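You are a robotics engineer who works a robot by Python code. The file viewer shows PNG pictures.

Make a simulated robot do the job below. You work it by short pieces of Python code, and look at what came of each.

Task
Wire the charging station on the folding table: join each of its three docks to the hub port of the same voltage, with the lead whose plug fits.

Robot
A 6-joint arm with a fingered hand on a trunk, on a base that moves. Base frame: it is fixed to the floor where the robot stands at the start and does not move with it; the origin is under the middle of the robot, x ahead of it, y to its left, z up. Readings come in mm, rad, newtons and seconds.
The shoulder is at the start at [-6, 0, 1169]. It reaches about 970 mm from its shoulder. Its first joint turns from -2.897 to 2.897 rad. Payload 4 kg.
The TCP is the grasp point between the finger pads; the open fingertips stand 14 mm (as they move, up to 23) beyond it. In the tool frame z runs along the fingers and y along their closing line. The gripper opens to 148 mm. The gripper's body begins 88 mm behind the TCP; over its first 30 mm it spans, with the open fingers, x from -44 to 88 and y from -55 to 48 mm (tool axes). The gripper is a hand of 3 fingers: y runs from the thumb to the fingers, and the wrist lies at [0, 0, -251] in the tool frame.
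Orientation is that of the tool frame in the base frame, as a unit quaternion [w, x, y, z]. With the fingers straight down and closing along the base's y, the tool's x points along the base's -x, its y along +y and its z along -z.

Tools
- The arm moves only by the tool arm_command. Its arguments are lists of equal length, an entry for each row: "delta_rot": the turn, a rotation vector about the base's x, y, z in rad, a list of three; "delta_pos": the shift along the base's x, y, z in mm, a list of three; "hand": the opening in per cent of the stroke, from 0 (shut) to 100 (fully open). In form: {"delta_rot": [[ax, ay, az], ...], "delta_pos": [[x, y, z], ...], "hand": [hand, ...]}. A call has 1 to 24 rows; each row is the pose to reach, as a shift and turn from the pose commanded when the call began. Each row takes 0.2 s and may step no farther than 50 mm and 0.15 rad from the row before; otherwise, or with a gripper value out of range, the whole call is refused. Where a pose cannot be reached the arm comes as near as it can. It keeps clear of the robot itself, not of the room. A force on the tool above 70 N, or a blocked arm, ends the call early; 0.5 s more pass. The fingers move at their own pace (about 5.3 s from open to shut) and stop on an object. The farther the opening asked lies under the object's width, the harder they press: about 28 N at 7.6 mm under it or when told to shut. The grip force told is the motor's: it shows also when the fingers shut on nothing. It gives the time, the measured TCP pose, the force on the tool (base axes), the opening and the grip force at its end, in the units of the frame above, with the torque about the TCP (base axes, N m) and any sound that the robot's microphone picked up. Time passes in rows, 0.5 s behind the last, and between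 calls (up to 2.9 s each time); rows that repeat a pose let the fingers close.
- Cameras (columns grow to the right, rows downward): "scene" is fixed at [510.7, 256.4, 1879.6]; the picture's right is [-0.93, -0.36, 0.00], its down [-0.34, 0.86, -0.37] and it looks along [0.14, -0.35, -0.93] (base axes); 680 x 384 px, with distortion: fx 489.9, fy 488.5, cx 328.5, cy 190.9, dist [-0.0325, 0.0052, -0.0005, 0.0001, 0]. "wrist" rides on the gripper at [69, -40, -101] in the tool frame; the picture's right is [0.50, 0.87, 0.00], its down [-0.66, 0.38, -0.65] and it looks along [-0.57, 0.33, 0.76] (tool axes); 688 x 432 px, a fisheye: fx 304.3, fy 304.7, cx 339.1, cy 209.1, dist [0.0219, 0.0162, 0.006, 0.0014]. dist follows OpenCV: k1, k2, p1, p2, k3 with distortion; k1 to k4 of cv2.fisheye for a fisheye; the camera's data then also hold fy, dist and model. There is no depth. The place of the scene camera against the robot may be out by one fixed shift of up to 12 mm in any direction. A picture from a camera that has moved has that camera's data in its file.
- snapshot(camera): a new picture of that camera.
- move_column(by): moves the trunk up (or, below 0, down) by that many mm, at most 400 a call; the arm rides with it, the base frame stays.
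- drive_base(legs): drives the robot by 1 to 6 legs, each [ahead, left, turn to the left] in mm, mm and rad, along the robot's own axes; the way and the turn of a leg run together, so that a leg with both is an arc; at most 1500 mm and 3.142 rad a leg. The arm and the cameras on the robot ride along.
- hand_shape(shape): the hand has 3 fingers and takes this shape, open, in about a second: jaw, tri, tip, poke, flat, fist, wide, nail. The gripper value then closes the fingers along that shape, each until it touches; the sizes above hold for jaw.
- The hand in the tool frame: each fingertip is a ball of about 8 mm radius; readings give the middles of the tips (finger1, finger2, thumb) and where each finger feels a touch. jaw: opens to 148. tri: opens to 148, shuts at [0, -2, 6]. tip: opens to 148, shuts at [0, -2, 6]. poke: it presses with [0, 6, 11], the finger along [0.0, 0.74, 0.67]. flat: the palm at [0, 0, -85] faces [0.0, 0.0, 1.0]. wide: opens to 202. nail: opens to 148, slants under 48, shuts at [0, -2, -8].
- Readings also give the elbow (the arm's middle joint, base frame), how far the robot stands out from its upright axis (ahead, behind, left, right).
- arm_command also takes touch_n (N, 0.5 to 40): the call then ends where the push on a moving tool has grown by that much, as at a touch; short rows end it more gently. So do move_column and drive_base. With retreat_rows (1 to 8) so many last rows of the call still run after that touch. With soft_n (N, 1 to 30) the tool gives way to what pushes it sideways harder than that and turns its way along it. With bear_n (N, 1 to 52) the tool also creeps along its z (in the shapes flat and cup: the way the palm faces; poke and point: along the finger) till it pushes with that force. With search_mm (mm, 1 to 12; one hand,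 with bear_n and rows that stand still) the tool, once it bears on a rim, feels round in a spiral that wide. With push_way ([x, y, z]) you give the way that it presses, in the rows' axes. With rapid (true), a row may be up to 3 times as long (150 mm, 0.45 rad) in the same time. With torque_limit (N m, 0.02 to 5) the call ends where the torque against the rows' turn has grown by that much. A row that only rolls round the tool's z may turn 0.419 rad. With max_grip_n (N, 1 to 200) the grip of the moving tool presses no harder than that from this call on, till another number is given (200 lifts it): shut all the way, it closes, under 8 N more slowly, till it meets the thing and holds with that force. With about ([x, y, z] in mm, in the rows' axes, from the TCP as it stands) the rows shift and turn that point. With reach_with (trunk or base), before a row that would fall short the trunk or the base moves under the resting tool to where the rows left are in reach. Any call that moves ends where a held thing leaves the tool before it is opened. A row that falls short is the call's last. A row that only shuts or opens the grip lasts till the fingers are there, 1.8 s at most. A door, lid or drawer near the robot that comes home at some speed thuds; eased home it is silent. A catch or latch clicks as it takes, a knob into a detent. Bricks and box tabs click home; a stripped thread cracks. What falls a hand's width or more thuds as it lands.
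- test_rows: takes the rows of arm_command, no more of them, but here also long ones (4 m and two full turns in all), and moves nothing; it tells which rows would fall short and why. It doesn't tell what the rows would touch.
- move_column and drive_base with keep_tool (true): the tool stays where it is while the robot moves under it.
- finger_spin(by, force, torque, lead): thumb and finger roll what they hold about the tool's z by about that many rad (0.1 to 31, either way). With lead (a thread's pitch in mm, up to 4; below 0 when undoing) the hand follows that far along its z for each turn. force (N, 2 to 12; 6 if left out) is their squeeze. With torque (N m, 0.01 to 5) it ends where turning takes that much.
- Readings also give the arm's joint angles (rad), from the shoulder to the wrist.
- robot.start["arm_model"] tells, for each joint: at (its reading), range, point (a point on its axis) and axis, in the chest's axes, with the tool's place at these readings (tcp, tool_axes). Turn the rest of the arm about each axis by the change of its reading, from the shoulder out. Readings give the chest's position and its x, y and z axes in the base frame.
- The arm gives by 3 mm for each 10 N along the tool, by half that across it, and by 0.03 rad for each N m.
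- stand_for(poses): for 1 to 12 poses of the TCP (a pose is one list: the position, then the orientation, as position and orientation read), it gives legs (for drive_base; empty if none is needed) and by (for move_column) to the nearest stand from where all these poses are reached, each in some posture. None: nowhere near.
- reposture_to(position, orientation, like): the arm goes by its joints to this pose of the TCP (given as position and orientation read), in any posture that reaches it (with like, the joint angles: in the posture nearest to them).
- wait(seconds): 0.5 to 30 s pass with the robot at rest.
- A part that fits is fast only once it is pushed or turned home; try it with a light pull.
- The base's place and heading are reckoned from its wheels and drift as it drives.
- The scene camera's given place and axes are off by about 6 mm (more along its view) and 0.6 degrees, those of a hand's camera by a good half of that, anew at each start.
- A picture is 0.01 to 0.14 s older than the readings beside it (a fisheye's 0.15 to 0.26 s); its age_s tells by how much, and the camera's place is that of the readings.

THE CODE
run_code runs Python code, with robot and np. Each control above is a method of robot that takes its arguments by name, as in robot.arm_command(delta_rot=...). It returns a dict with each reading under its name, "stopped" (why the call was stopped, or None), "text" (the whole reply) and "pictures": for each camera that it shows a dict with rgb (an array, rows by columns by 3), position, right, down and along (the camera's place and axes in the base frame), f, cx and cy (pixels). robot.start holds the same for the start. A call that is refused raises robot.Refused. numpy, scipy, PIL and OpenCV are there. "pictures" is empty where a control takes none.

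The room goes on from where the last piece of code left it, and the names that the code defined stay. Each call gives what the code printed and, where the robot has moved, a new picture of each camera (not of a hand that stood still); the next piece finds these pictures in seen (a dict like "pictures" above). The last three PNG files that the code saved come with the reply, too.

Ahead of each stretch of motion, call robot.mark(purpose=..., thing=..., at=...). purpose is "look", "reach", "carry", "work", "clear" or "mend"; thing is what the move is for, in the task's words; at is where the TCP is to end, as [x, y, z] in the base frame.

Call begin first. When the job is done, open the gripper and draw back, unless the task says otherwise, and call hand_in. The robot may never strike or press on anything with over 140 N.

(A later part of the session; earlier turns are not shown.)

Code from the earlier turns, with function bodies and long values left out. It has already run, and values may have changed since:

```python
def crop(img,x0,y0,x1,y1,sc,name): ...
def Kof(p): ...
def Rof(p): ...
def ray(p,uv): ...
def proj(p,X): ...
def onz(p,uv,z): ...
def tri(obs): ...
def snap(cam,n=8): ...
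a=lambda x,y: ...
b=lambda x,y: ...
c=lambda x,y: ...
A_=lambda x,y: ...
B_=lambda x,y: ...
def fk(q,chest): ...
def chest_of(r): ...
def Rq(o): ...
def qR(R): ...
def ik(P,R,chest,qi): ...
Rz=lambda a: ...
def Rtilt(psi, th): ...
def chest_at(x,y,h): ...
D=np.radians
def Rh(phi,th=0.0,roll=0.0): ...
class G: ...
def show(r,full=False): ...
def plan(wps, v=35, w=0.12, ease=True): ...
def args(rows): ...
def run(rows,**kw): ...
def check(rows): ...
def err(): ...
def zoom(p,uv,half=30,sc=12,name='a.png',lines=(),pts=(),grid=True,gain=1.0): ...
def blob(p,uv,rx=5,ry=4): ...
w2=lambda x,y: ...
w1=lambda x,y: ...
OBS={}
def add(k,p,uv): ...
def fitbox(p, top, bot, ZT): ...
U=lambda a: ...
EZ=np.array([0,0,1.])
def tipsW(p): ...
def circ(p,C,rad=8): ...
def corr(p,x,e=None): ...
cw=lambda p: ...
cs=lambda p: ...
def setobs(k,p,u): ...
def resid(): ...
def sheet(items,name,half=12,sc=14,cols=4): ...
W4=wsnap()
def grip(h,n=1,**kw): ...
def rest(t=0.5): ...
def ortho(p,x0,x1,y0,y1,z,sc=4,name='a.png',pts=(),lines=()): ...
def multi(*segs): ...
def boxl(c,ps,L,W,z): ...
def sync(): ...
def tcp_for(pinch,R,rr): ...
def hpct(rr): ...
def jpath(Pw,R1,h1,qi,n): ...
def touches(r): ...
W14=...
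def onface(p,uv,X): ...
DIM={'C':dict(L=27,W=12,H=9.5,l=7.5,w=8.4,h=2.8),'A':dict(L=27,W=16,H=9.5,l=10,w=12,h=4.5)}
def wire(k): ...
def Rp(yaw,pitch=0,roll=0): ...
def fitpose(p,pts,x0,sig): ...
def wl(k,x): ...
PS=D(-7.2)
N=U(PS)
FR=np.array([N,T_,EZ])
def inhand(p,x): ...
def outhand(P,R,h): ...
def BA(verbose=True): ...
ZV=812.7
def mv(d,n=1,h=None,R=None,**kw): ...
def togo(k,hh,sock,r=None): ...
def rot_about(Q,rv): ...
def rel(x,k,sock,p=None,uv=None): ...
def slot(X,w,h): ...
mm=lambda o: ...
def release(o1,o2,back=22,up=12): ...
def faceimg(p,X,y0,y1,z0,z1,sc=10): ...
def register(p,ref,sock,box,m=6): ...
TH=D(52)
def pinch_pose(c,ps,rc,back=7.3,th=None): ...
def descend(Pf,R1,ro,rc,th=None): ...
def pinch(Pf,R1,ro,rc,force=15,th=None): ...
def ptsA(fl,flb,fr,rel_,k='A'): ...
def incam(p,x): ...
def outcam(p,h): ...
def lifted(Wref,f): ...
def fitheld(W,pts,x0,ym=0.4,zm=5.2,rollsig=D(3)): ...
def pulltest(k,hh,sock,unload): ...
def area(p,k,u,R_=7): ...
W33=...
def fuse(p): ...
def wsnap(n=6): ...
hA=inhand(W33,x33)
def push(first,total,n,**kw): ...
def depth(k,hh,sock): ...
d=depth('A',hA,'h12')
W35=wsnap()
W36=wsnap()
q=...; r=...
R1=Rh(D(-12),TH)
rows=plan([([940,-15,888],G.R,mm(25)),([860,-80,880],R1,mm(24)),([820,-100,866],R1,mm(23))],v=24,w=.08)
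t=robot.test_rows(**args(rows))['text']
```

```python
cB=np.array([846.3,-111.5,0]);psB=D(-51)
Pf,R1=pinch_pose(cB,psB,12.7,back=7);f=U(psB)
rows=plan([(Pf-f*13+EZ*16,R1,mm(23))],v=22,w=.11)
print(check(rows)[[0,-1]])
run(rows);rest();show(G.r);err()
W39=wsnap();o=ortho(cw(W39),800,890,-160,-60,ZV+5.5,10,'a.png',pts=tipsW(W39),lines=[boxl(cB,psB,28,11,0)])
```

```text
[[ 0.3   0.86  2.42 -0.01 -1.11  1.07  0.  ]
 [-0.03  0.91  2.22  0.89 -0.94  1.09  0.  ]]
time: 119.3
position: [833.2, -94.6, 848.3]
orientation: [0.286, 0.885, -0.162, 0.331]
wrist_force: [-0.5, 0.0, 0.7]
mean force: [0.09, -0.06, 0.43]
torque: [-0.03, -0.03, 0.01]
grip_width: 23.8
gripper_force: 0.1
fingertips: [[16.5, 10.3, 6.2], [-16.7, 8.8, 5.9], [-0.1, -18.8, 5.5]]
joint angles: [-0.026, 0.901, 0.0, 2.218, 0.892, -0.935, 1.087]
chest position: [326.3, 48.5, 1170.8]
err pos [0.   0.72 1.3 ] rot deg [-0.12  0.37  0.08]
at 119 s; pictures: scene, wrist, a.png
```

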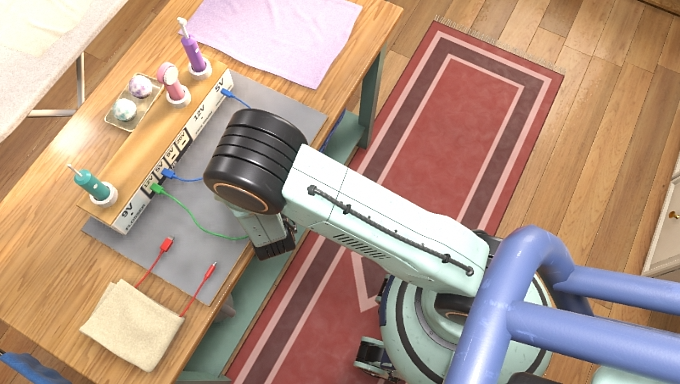

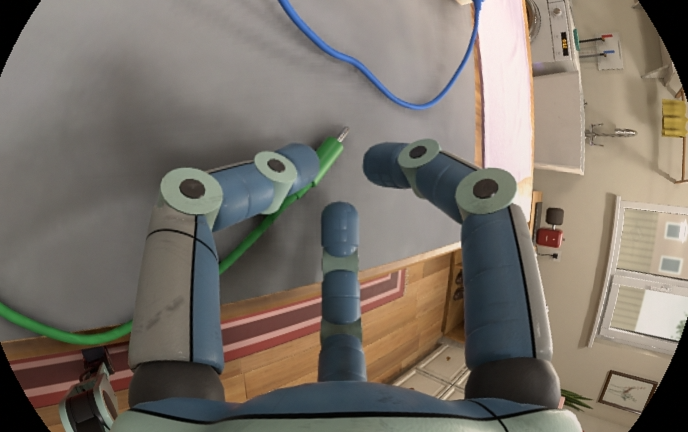

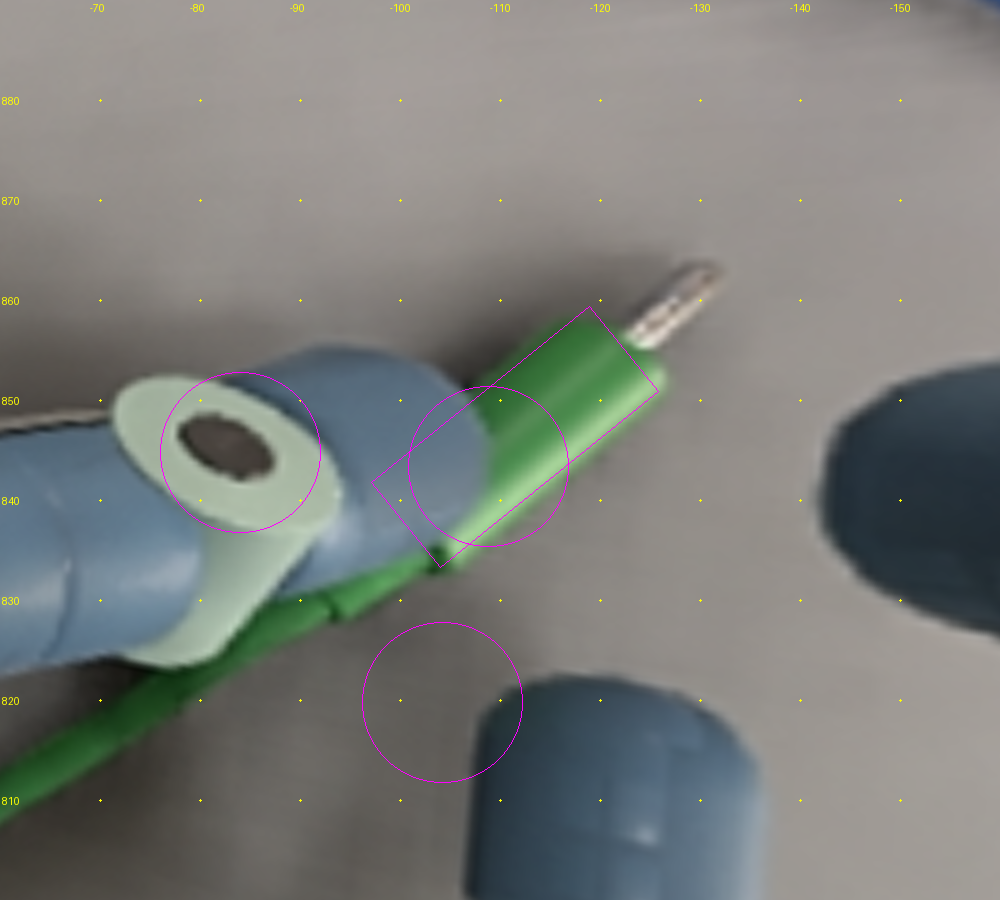

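```python
def pinch(Pf,R1,ro,rc,force=15,th=None,extra=1.2):
    th=th or TH;P=G.P.copy();R=G.R;dz=(ro-rc)/2*np.sin(th)+extra;dxy=np.clip((Pf-P)*[1,1,0],-1.5,1.5)*.4
    rows=[(P+dxy*k-EZ*dz*min(1,k+.15),R,hpct(ro+(rc-1-ro)*k)) for k in (.33,.67,1)]+[(P+dxy-EZ*dz,R,0)]*3
    r=run(rows,max_grip_n=force);rest();show(G.r);print(touches(G.r));return G.r
r,t=descend(Pf,R1,19,12.7)
if r['stopped'] and t[1:,2].max()<825:
    pinch(Pf,R1,19,12.7,force=14);W40=wsnap();print(tipsW(W40));zoom(W40,(330,178),(42,50),12,'a.png',gain=1.2)
```

```text
STOPPED: stopped in row 9: the force on the tool changed by as much as was asked; the commanded pose now lies on the row's line, as far along as the tool got
tips [[ 827.62 -113.86  821.04]
 [ 852.64  -93.58  821.74]] touch [None, None, array([854.4, -98.3, 813.2])] TCP-Pf [-0.38  0.42  1.6 ]
time: 124.0
position: [840.0, -105.3, 828.9]
orientation: [0.285, 0.884, -0.163, 0.332]
wrist_force: [-1.3, 1.0, 2.9]
mean force: [-0.46, 1.02, 2.48]
torque: [0.01, 0.02, -0.06]
grip_width: 12.4
gripper_force: 13.9
fingertips: [[3.5, 1.8, 1.2], [-7.1, 6.7, 3.9], [0.2, -10.0, 4.0]]
touch: [-, [-6.0, 2.4, 6.9], [-2.4, -5.7, 5.2]]
joint angles: [0.003, 0.958, 0.0, 2.166, 0.859, -0.939, 1.093]
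chest position: [326.1, 48.7, 1170.8]
[None, array([ 837.9, -110.8,  821.5]), array([ 843.6, -103.8,  821.8])]
[[ 842.1  -108.71  831.77]
 [ 833.4  -113.16  824.83]
 [ 846.73 -100.85  823.12]]
at 124 s; pictures: scene, wrist, a.png
```

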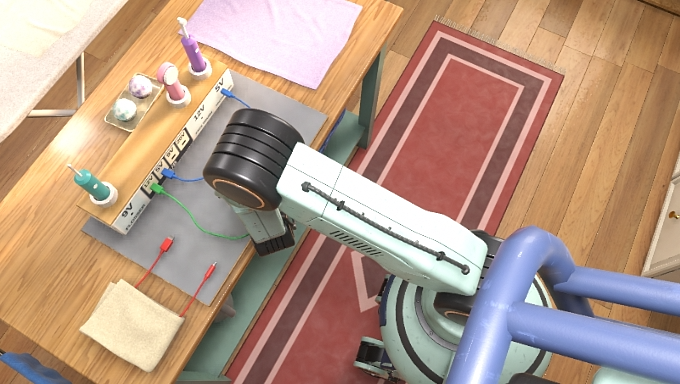

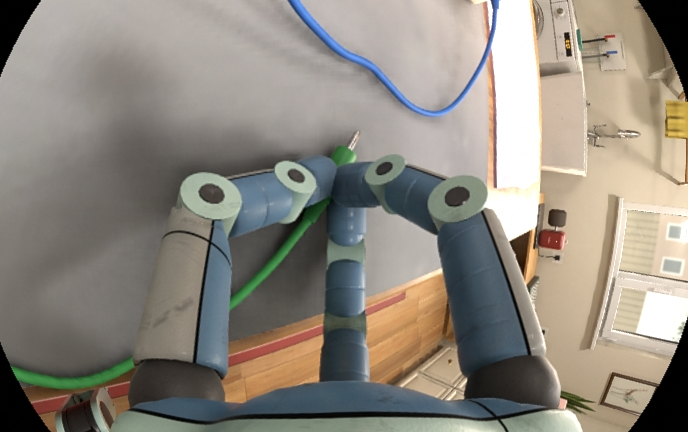

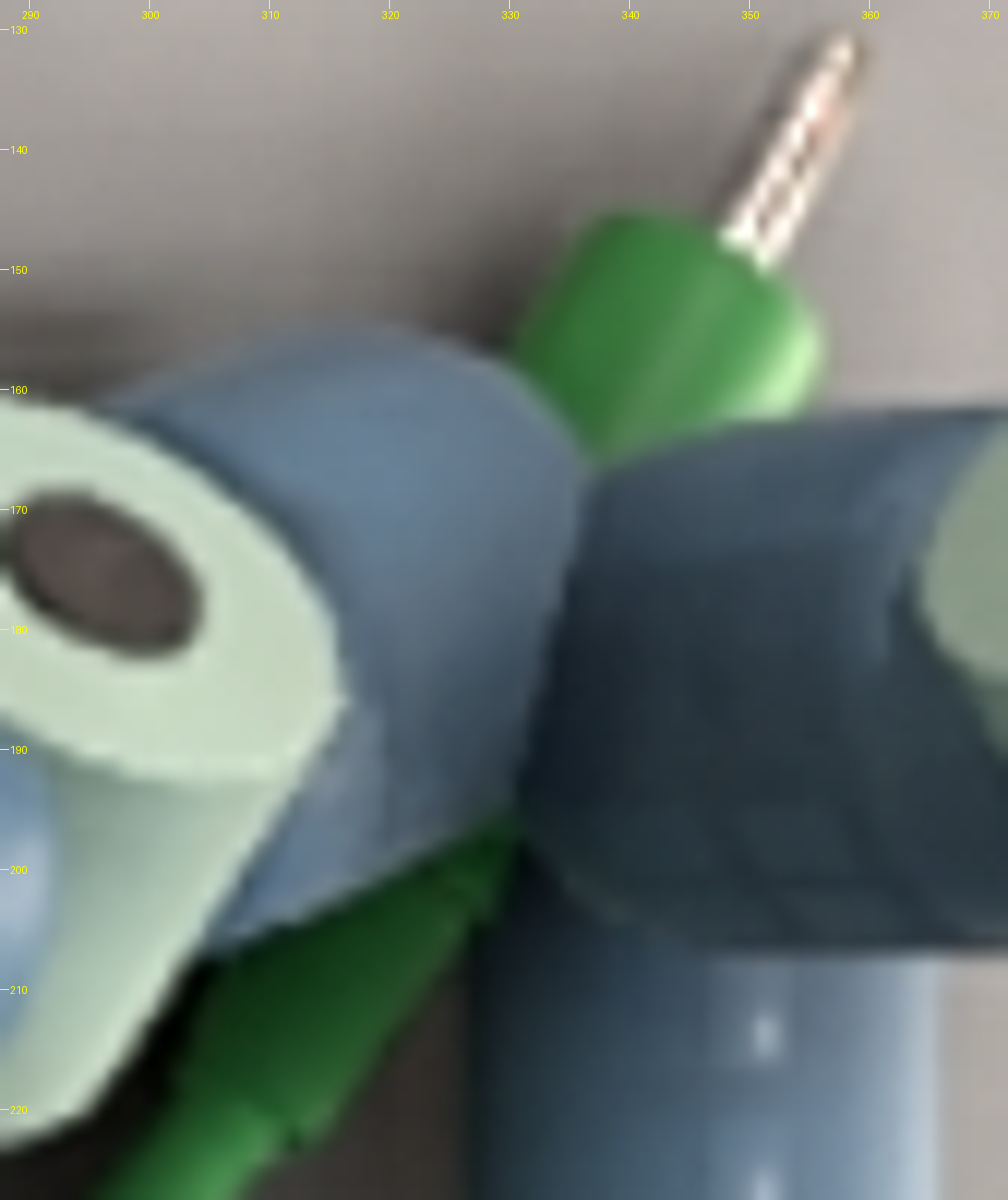

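```python
DIM['B']=dict(L=28,W=11,H=11,l=13.2,w=3.5,h=3.5)
def wireB(k):
    d=DIM[k];t=np.linspace(0,2*np.pi,32);ci=lambda x,r:np.c_[np.full(32,x),r*np.cos(t),r*np.sin(t)]
    return [ci(0,d['W']/2),ci(-d['L'],d['W']/2),ci(-d['L']-10,2.6),ci(d['l']-1.5,d['w']/2),ci(d['l'],d['w']/2-.9),np.array([[-38,0,0],[d['l'],0,0]])]
_wire=wire
def wire(k): return wireB(k) if k[0]=='B' else _wire(k)
def ptsB(tip,front,rel_,k='B'): return [x for x in [((DIM[k]['l'],0,0),tip),((0,0,0),front),((-38,0,0),rel_)] if x[1] is not None]
for z in (818.2,820,822):
    x=fitpose(cw(W40),ptsB((358.3,131.3),(345.7,153),(307.8,220.5)),np.array([855,-122,z,psB,0,0]),np.array([9,9,.01,1,D(.5),D(.1)]))
    print((tipsW(W40)-x[:3])@Rp(*x[3:]))
zoom(cw(W40),(330,178),(42,50),12,'a.png',gain=1.2,lines=wl('B',x))
```

```text
pose [ 855.82 -120.95  818.2 ] [-42.05  -0.13   0.  ] res [-0.4  0.6  0.5 -0.7 -0.1  0.2]
[[-18.35  -0.09  13.61]
 [-21.85  -9.23   6.68]
 [-20.21   8.84   4.97]]
pose [ 855.95 -119.39  820.  ] [-42.65   0.38   0.  ] res [ 0.   0.2  0.8 -1.  -0.5  0.8]
[[-17.49  -1.53  11.65]
 [-20.84 -10.69   4.69]
 [-19.37   7.39   3.  ]]
pose [ 856.09 -117.65  822.  ] [-43.38   1.01   0.  ] res [ 0.6 -0.2  1.2 -1.3 -1.1  1.4]
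[[-16.48  -3.11   9.48]
 [-19.63 -12.32   2.49]
 [-18.37   5.79   0.8 ]]
at 124 s; pictures: a.png
```

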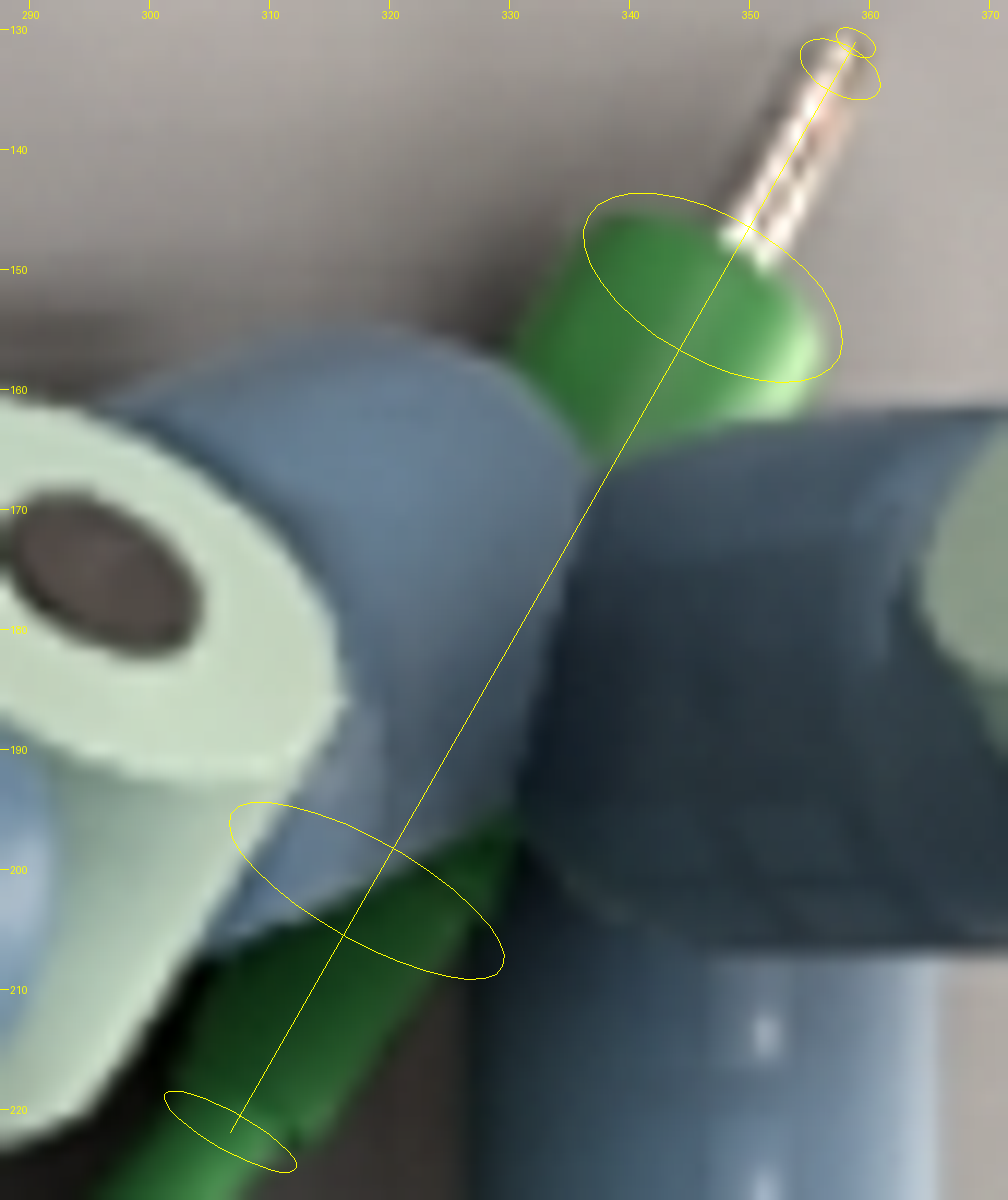

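```python
robot.mark(purpose="reach",thing="green lead's dock plug",at=(G.P-EZ*2).tolist())
P=G.P.copy();R=Rh(psB,TH,D(3));f=U(psB)
r=run([(P,G.R,mm(14))]+[(P-EZ*1.2-f*.4,R,mm(14)),(P-EZ*2.6-f*.8,R,mm(14))]);show(r);print(np.array(r['position'])+np.array(r['fingertips'])@Rq(r['orientation']).T)
r=grip(0,3,max_grip_n=14);rest();show(G.r);print(touches(G.r))
W41=wsnap();print(tipsW(W41));zoom(W41,(330,178),(42,50),12,'a.png',gain=1.2)
```

```text
time: 125.1
position: [839.8, -105.8, 827.6]
orientation: [0.268, 0.88, -0.176, 0.351]
wrist_force: [-0.9, -2.3, 9.3]
torque: [-0.06, 0.0, -0.01]
grip_width: 14.0
gripper_force: 0.0
fingertips: [[13.1, 7.4, 6.1], [-11.2, 9.0, 5.0], [0.2, -13.1, 5.8]]
touch: [-, [-14.3, 6.6, 9.3], [-4.9, -13.3, 14.0]]
joint angles: [0.016, 0.965, 0.0, 2.183, 0.792, -0.965, 1.185]
joints allow a turn about the tool's z of: [1.745, -4.189]
chest position: [325.7, 48.5, 1170.8]
[[ 848.37 -116.9   835.78]
 [ 830.19 -114.56  819.71]
 [ 849.49  -98.87  819.65]]
time: 126.9
position: [840.9, -106.3, 828.0]
orientation: [0.267, 0.88, -0.175, 0.352]
wrist_force: [0.3, 0.4, 5.9]
mean force: [0.54, 1.02, 6.51]
torque: [-0.05, -0.06, 0.0]
grip_width: 5.2
gripper_force: 14.2
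fingertips: [[5.6, 2.9, 5.3], [-7.0, 9.0, 4.5], [-0.1, -7.9, 4.3]]
touch: [[1.9, 0.7, 10.3], [-5.7, 3.9, 6.9], [-1.4, -3.1, 6.2]]
joint angles: [0.014, 0.967, 0.0, 2.182, 0.792, -0.967, 1.185]
chest position: [325.9, 48.7, 1170.8]
[array([ 847.3, -113.2,  823.3]), array([ 838.7, -112.8,  821.1]), array([ 844.7, -107.3,  822.1])]
[[ 846.19 -111.68  829.76]
 [ 834.04 -114.55  823.38]
 [ 847.08 -101.8   822.57]]
at 127 s; pictures: scene, wrist, a.png
```

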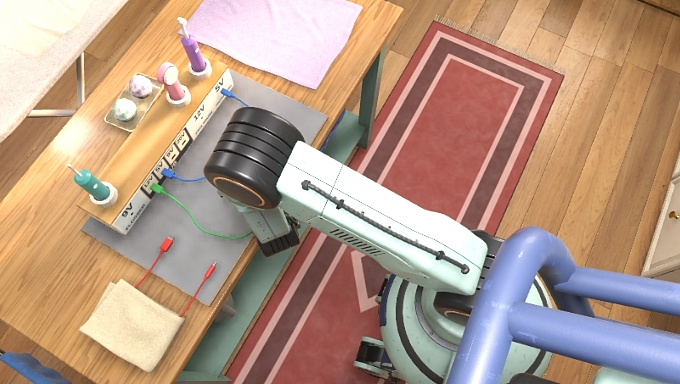

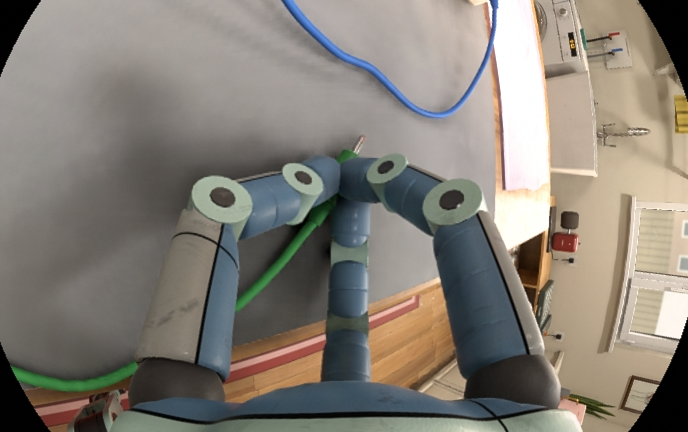

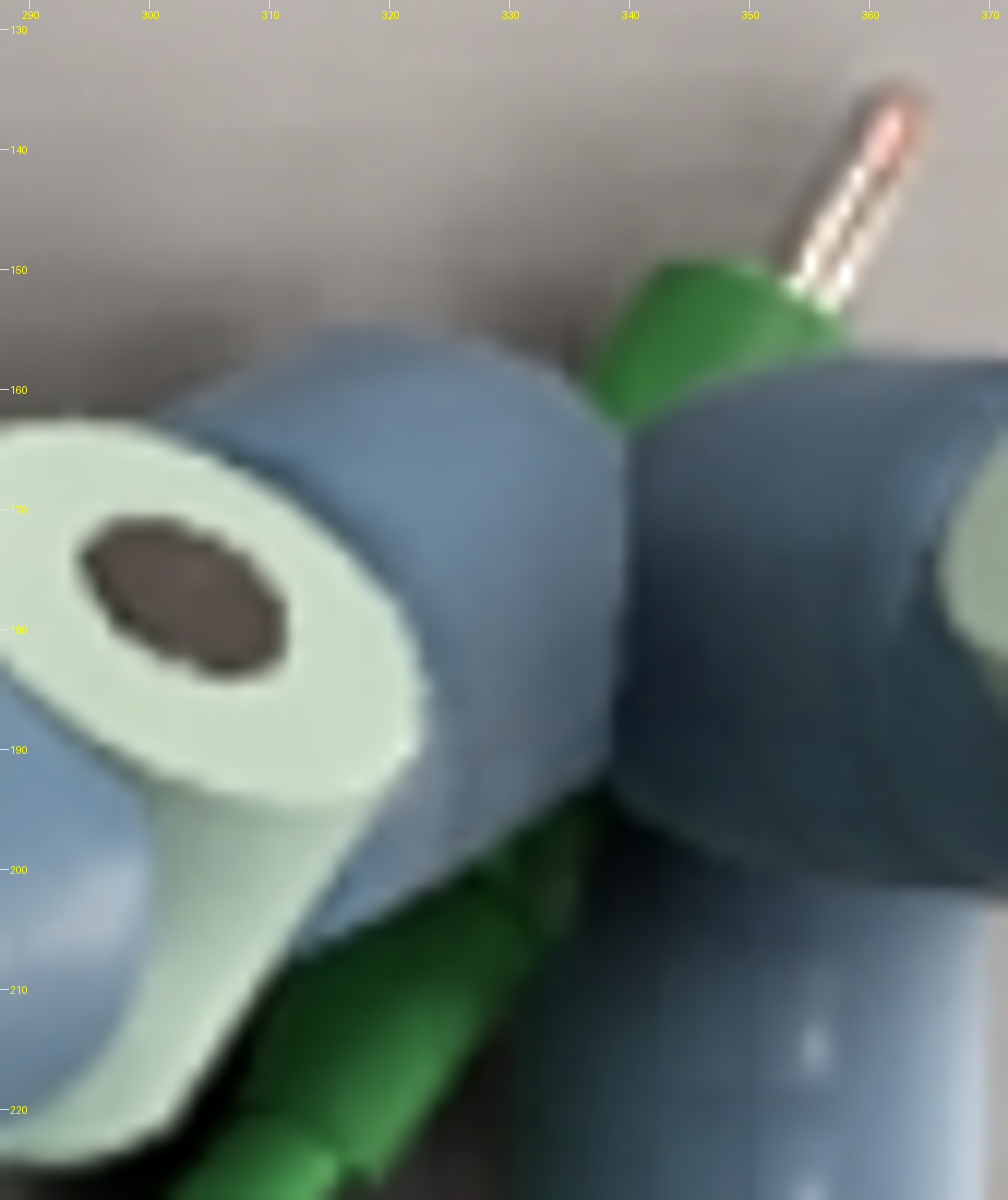

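```python
def tw(r): return np.array(r['position'])+np.array(r['fingertips'])@Rq(r['orientation']).T
r=grip(mm(15),1);print(r['grip_width'],r['wrist_force'],r['fingertips'],r.get('touch'));print(tw(r),touches(r))
r=grip(mm(8),2,max_grip_n=9);rest();show(G.r);print(tw(G.r),touches(G.r))
W42=wsnap();zoom(W42,(330,178),(42,50),12,'a.png',gain=1.2)
```

```text
14.7 [0.0, 0.6, 1.4] [[9.3, 5.4, 3.9], [-8.6, 10.4, 5.1], [-0.6, -13.0, 5.2]] [None, None, [-4.6, -14.7, 14.0]]
[[ 846.   -111.33  834.82]
 [ 831.78 -113.87  823.07]
 [ 848.97  -96.26  820.6 ]] [None, None, array([851.7, -99.6, 811.8])]
time: 130.4
position: [840.0, -103.6, 828.7]
orientation: [0.267, 0.88, -0.175, 0.352]
wrist_force: [0.1, -0.3, 1.9]
mean force: [-0.17, 0.34, 1.2]
torque: [0.0, 0.02, 0.01]
grip_width: 10.4
gripper_force: 3.8
fingertips: [[5.7, 3.0, 2.6], [-8.3, 7.5, 4.3], [0.0, -12.4, 5.4]]
touch: [-, [-8.3, 1.8, 6.7], [-3.9, -7.1, 5.6]]
joint angles: [0.012, 0.963, 0.0, 2.185, 0.794, -0.967, 1.185]
chest position: [326.2, 48.5, 1170.8]
[[ 843.82 -108.21  832.22]
 [ 832.81 -111.13  822.76]
 [ 848.99  -96.93  821.11]] [None, array([ 836.9, -108. ,  819.3]), array([ 843.8, -100.8,  820. ])]
at 130 s; pictures: scene, wrist, a.png
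```

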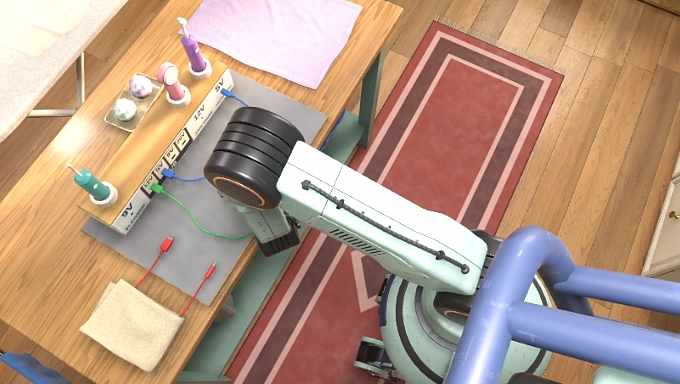

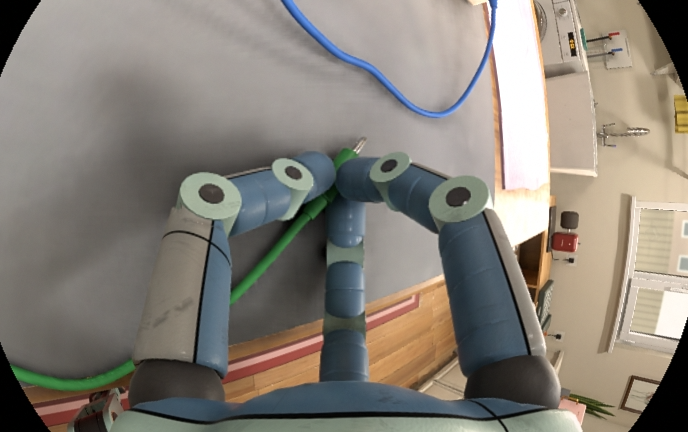

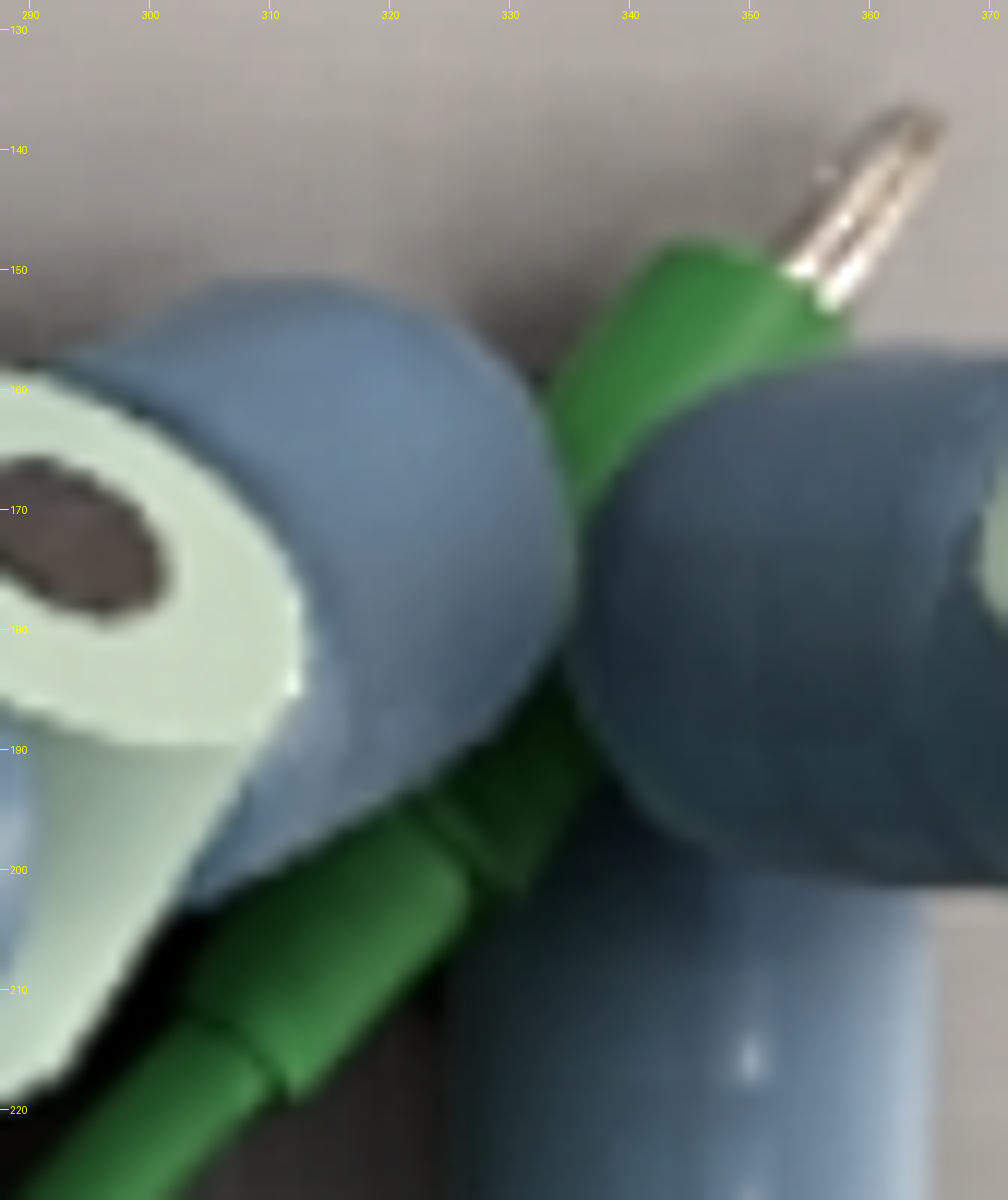

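```python
robot.mark(purpose="carry",thing="green lead's dock plug",at=(G.X['d12']-N*48+EZ*11).tolist())
P=G.P.copy();R=G.R;h=G.h
r=run([(P+EZ*z,R,h) for z in (3,7,12)]);show(r);print(tw(r),touches(r))
W43=wsnap();zoom(W43,(330,178),(42,50),12,'a.png',gain=1.2)
```

```text
STOPPED: stopped in row 3: the held thing left the tool; the commanded pose is now the measured one
time: 131.5
position: [840.1, -104.2, 836.8]
orientation: [0.267, 0.88, -0.175, 0.352]
wrist_force: [-0.6, 0.0, 0.4]
torque: [0.02, 0.0, -0.01]
grip_width: 7.4
gripper_force: 0.1
fingertips: [[8.7, 6.2, 6.3], [-10.0, 5.4, 5.7], [-0.6, -12.1, 5.9]]
joint angles: [0.012, 0.939, 0.0, 2.203, 0.799, -0.96, 1.178]
joints allow a turn about the tool's z of: [1.745, -4.189]
chest position: [326.3, 48.5, 1170.8]
stopped in row 3: the held thing left the tool; the commanded pose is now the measured one
[[ 846.35 -113.92  841.31]
 [ 833.51 -110.68  828.07]
 [ 848.79  -97.99  828.58]] []
at 131 s; pictures: scene, wrist, a.png
```

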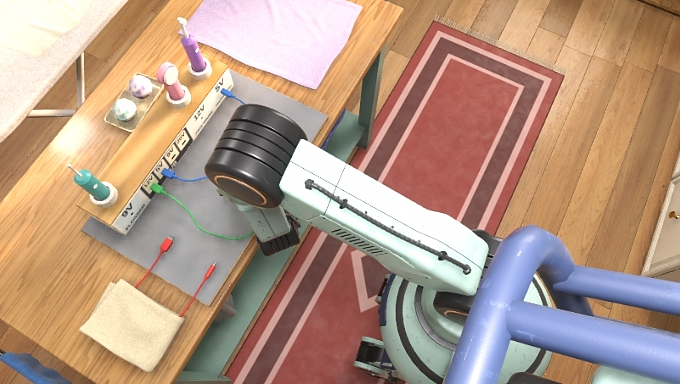

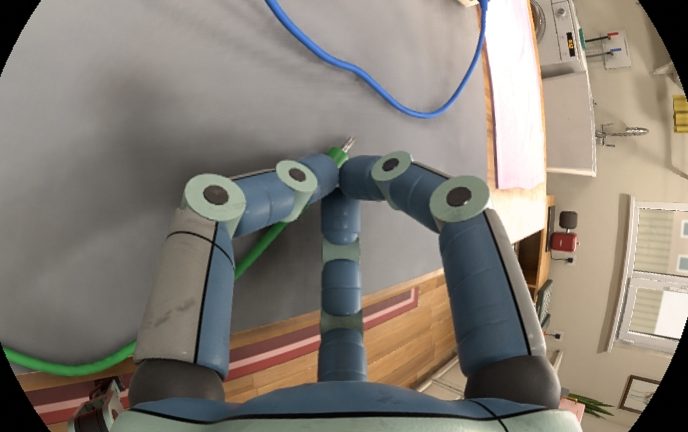

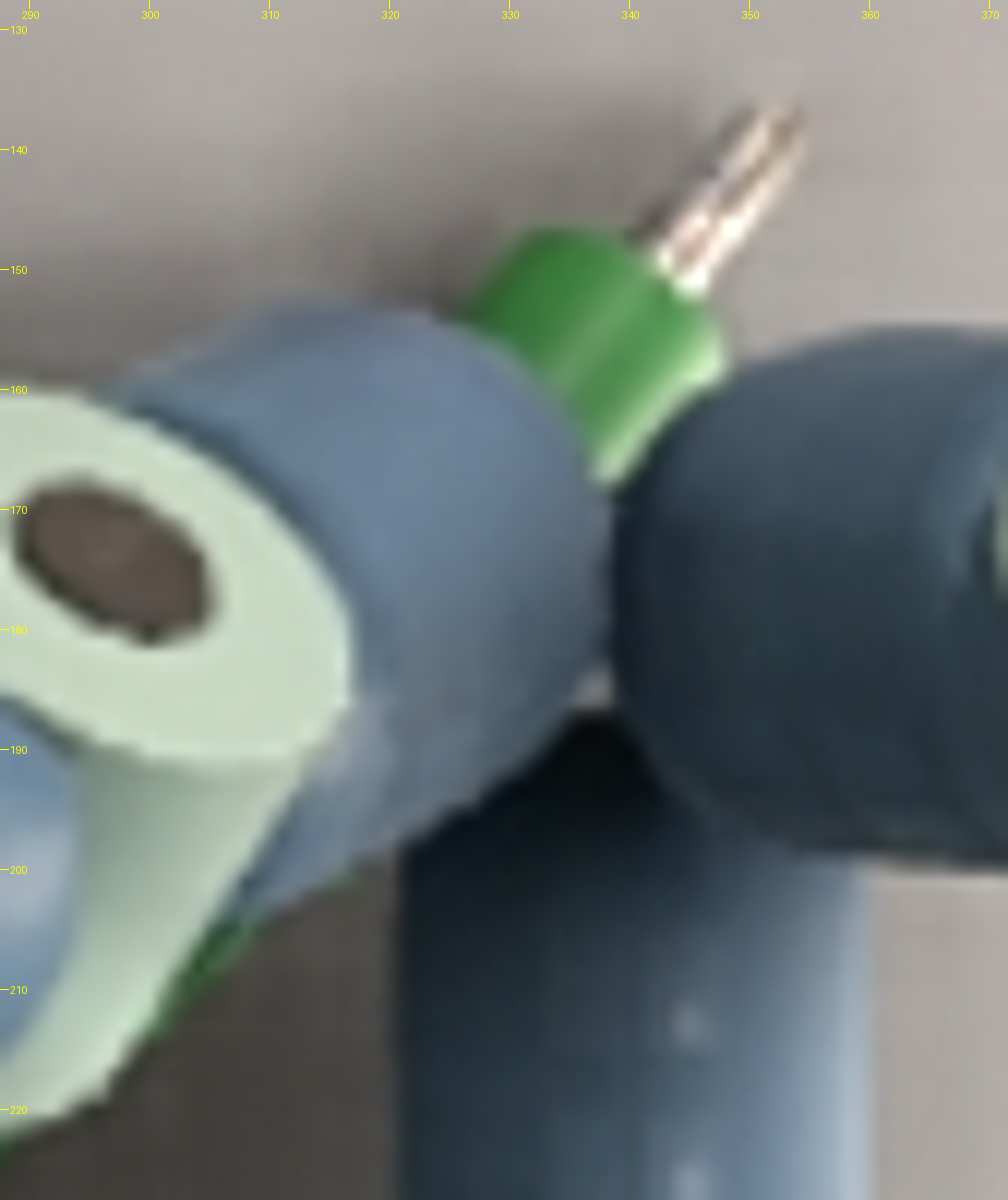

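```python
def knuck(W,u,az,off):
    q=cw(W);o=W['R'].T@(q['position']-W['P']);d=W['R'].T@ray(q,u);e=U(az);t=U(az+np.pi/2)
    s_=np.sign(o@t);X=o+d*(s_*off-o@t)/(d@t);return np.array([X@e,X[2]])
for W,ud,up in [(W4,(258,158),(174,186)),(W43,(296.5,174.5),(215,195))]:
    print('thumb',W['tips'][2],knuck(W,ud,D(-90),9.5),knuck(W,up,D(-90),10.5))
print('f1',W43['tips'][0],knuck(W43,(392,164.5),D(30),9.5),knuck(W43,(458,198),D(30),10.5))
print('f1',W14['tips'][0],knuck(W14,(376,175),D(30),9.5),knuck(W14,(450,201),D(30),10.5))
o=ortho(cw(W43),800,890,-160,-60,ZV+5.5,10,'a.png',pts=tipsW(W43),lines=[boxl(cB,psB,28,11,0)])
x=fitpose(cw(W42),ptsB((364.7,136.7),(351,155.3),(307.3,216)),np.array([855,-122,818.2,psB,0,0]),np.array([9,9,.01,1,D(.5),D(.1)]))
print((tipsW(W42)-x[:3])@Rp(*x[3:]))
```

```text
thumb [ -0.8 -27.    5.9] [ 37.74 -17.55] [ 55.52 -45.7 ]
thumb [ -0.6 -12.1   5.9] [ 23.34 -17.28] [ 44.67 -42.91]
f1 [8.7 6.2 6.3] [ 25.65 -12.9 ] [ 41.04 -42.32]
f1 [-1.7  0.1 -1.8] [ 19.08 -14.08] [ 38.77 -41.75]
pose [ 855.49 -121.93  818.2 ] [-49.64  -0.15   0.  ] res [-0.4  0.4  0.4 -0.5 -0.   0.1]
[[-16.99  -0.16  13.86]
 [-21.92 -10.44   4.42]
 [-22.27  11.09   2.77]]
at 131 s; pictures: a.png
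```

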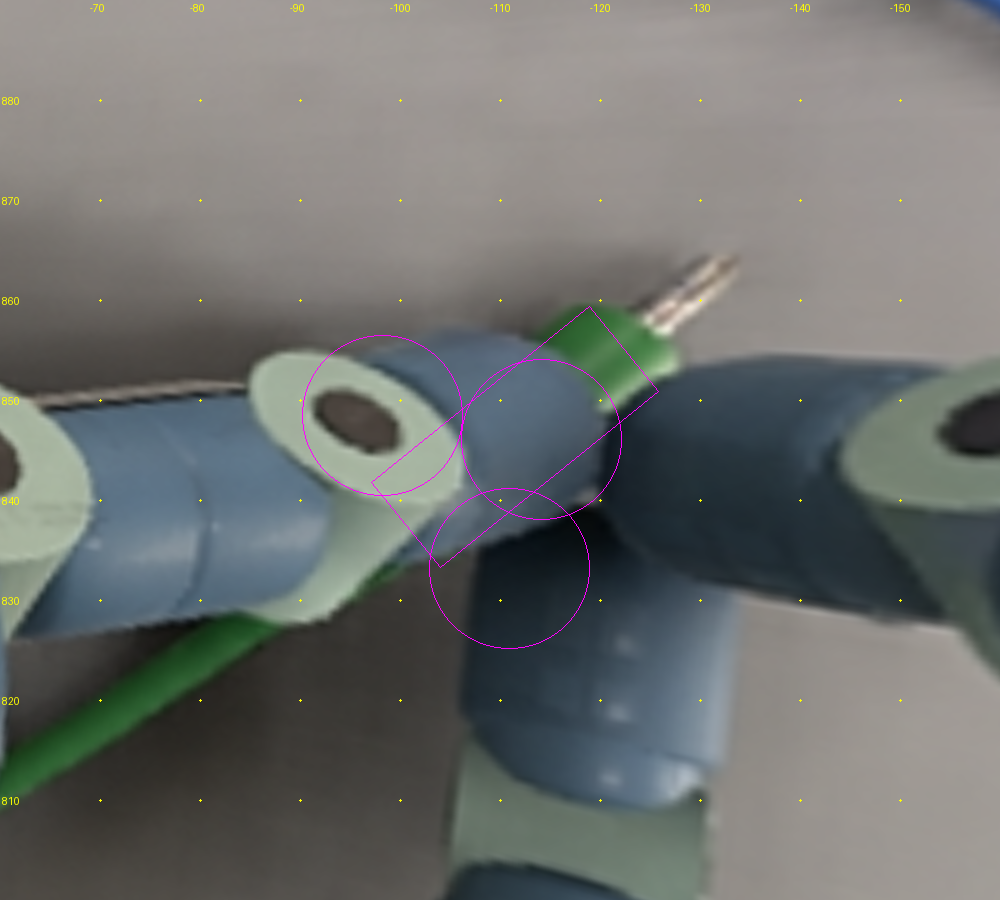

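```python
THB=D(62)
cB=np.array([847.5,-113.1,0]);psB=D(-51)
R1=Rh(psB,THB,D(2));Pf=tcp_for(np.array([cB[0],cB[1],820.0])-U(psB)*7.0,R1,13.3)
robot.mark(purpose="mend",thing="green lead's dock plug",at=Pf.tolist())
rows=plan([(Pf+EZ*8,R1,mm(15))],w=.07);rows=[(x[0],x[1],mm(15)) for x in rows]
print(check(rows+[(Pf,R1,0)])[-1]);run(rows)
r=run([(Pf+EZ*z,R1,mm(15)) for z in np.arange(6.5,-3,-1.3)],touch_n=3);print(tw(r),touches(r),G.P-Pf,r['wrist_force'])
P=G.P.copy();R=G.R;dxy=np.clip((Pf-P)*[1,1,0],-1.5,1.5)*.4
r=run([(P+dxy-EZ*1.5,R,mm(15)),(P+dxy-EZ*3.0,R,mm(15))]);print(tw(r),touches(r),r['wrist_force'],r['fingertips'])
r=grip(mm(4),2,max_grip_n=9);show(G.r);print(tw(G.r),touches(G.r))
W44=wsnap();zoom(W44,(335,178),(44,50),12,'a.png',gain=1.2)
```

```text
[-0.04  1.06  2.15  0.86 -1.18  1.21  0.  ]
STOPPED: stopped in row 8: the force on the tool changed by as much as was asked; the commanded pose now lies on the row's line, as far along as the tool got
[[ 848.58 -115.54  843.17]
 [ 832.57 -114.28  823.6 ]
 [ 852.39  -97.65  822.34]] [None, array([ 810.8, -111.1,  814.3]), None] [-0.39  0.86  2.92] [2.0, -0.6, 2.0]
[[ 848.37 -115.67  842.65]
 [ 832.34 -114.35  823.1 ]
 [ 852.33  -98.24  822.88]] [None, array([ 811.1, -111. ,  814.2]), array([ 854.3, -102.4,  814.6])] [-0.5, 1.5, 8.3] [[13.9, 8.3, 5.7], [-11.4, 7.9, 5.0], [0.6, -14.8, 5.5]]
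time: 136.3
position: [840.8, -106.2, 827.5]
orientation: [0.322, 0.842, -0.165, 0.4]
wrist_force: [0.6, -0.4, 1.1]
mean force: [-1.06, 1.37, 4.06]
torque: [-0.02, 0.05, 0.0]
grip_width: 9.0
gripper_force: 3.4
fingertips: [[4.9, 2.4, 2.1], [-6.3, 8.2, 5.5], [0.8, -10.5, 4.8]]
touch: [-, [-5.6, 2.7, 5.7], [-3.0, -6.8, 5.7]]
joint angles: [-0.038, 1.066, 0.0, 2.154, 0.857, -1.173, 1.21]
joints allow a turn about the tool's z of: [1.745, -4.189]
chest position: [326.1, 48.6, 1170.8]
[[ 843.77 -109.49  831.31]
 [ 835.59 -115.83  823.35]
 [ 849.65 -101.7   821.55]] [None, array([ 839.1, -111.9,  821.5]), array([ 845.8, -105. ,  819.7])]
at 136 s; pictures: scene, wrist, a.png
```

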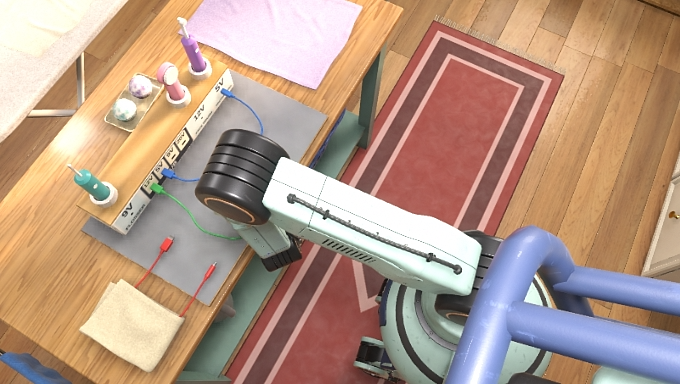

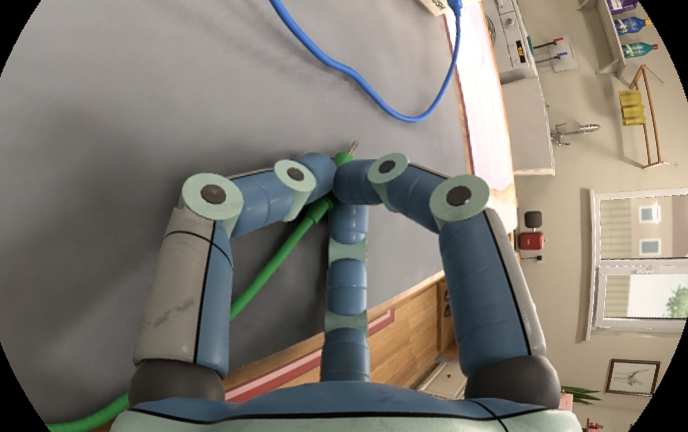

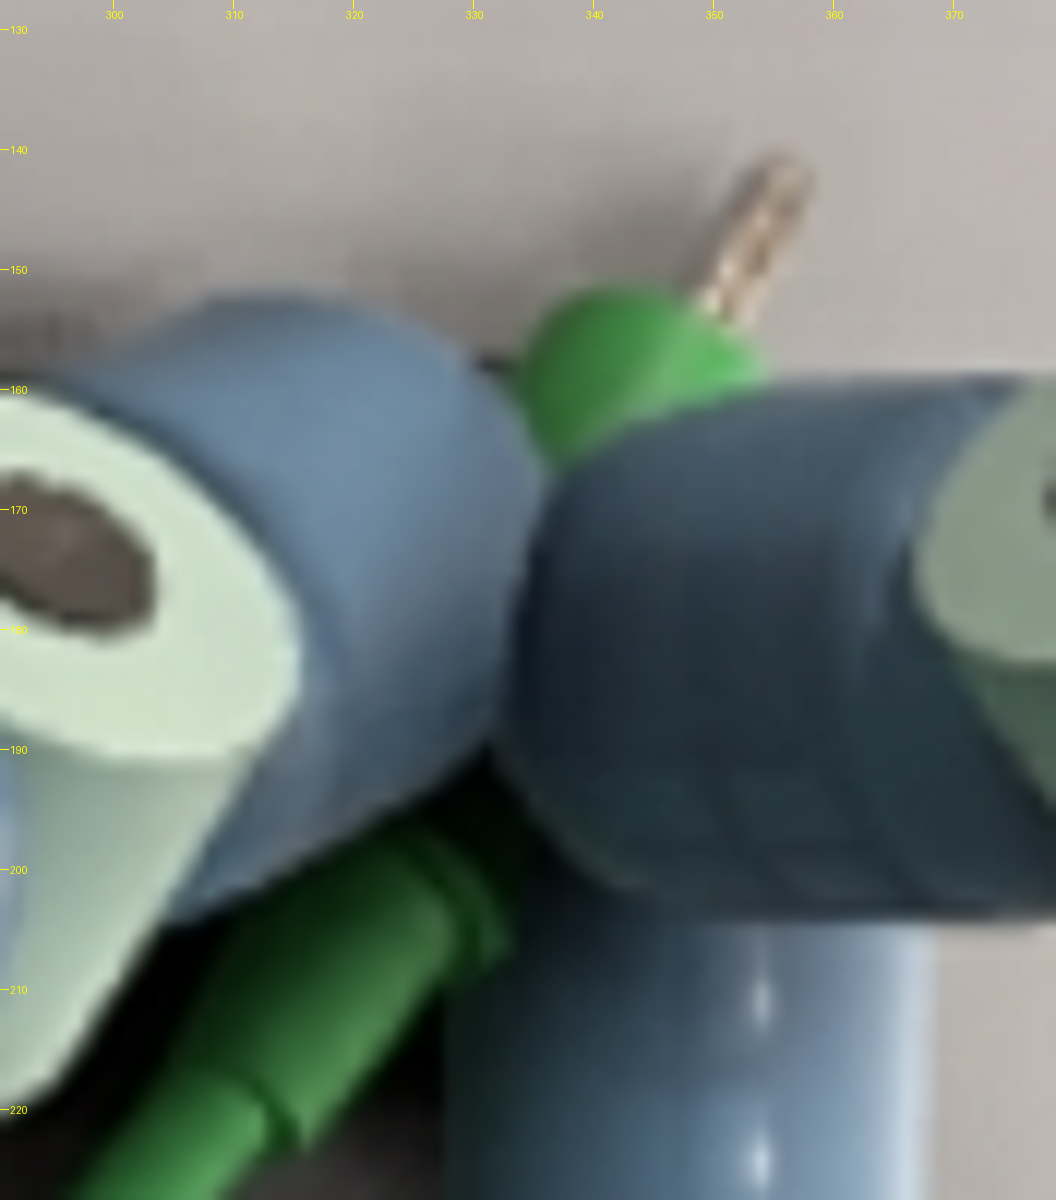

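```python
r=grip(0,2,max_grip_n=7);print(r['gripper_force'],r['fingertips'],r['wrist_force']);print(tw(r),touches(r))
robot.mark(purpose="carry",thing="green lead's dock plug",at=(G.X['d12']-N*48+EZ*11).tolist())
P=G.P.copy();R=G.R
r=run([(P+EZ*z,R,0) for z in (2.5,5.5,9)]);show(r);print(tw(r),touches(r))
W45=wsnap();zoom(W45,(335,178),(44,50),12,'a.png',gain=1.2)
```

```text
3.2 [[7.9, 3.4, 3.2], [-6.3, 8.2, 5.5], [-0.4, -11.6, 5.6]] [-0.7, -0.2, 1.6]
[[ 845.71 -111.13  833.66]
 [ 835.59 -115.93  823.44]
 [ 849.97 -101.52  819.91]] [None, array([ 838.8, -111.8,  820.2]), array([ 845.1, -105.3,  818.7])]
time: 137.9
position: [841.7, -106.9, 835.5]
orientation: [0.322, 0.841, -0.166, 0.401]
wrist_force: [0.3, -0.2, 0.8]
torque: [-0.02, -0.02, 0.0]
grip_width: 10.4
gripper_force: 3.7
fingertips: [[7.9, 3.4, 3.2], [-8.4, 7.4, 4.7], [-0.4, -11.6, 5.6]]
touch: [-, [-7.8, 1.5, 7.1], [-4.1, -7.2, 6.1]]
joint angles: [-0.037, 1.044, 0.0, 2.168, 0.857, -1.168, 1.204]
joints allow a turn about the tool's z of: [1.745, -4.189]
chest position: [326.2, 48.5, 1170.8]
[[ 846.61 -111.73  841.56]
 [ 835.16 -115.35  829.74]
 [ 850.87 -102.12  827.81]] [None, array([ 840.1, -112.6,  826.7]), array([ 846.5, -105.6,  826.5])]
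at 138 s; pictures: scene, wrist, a.png
```

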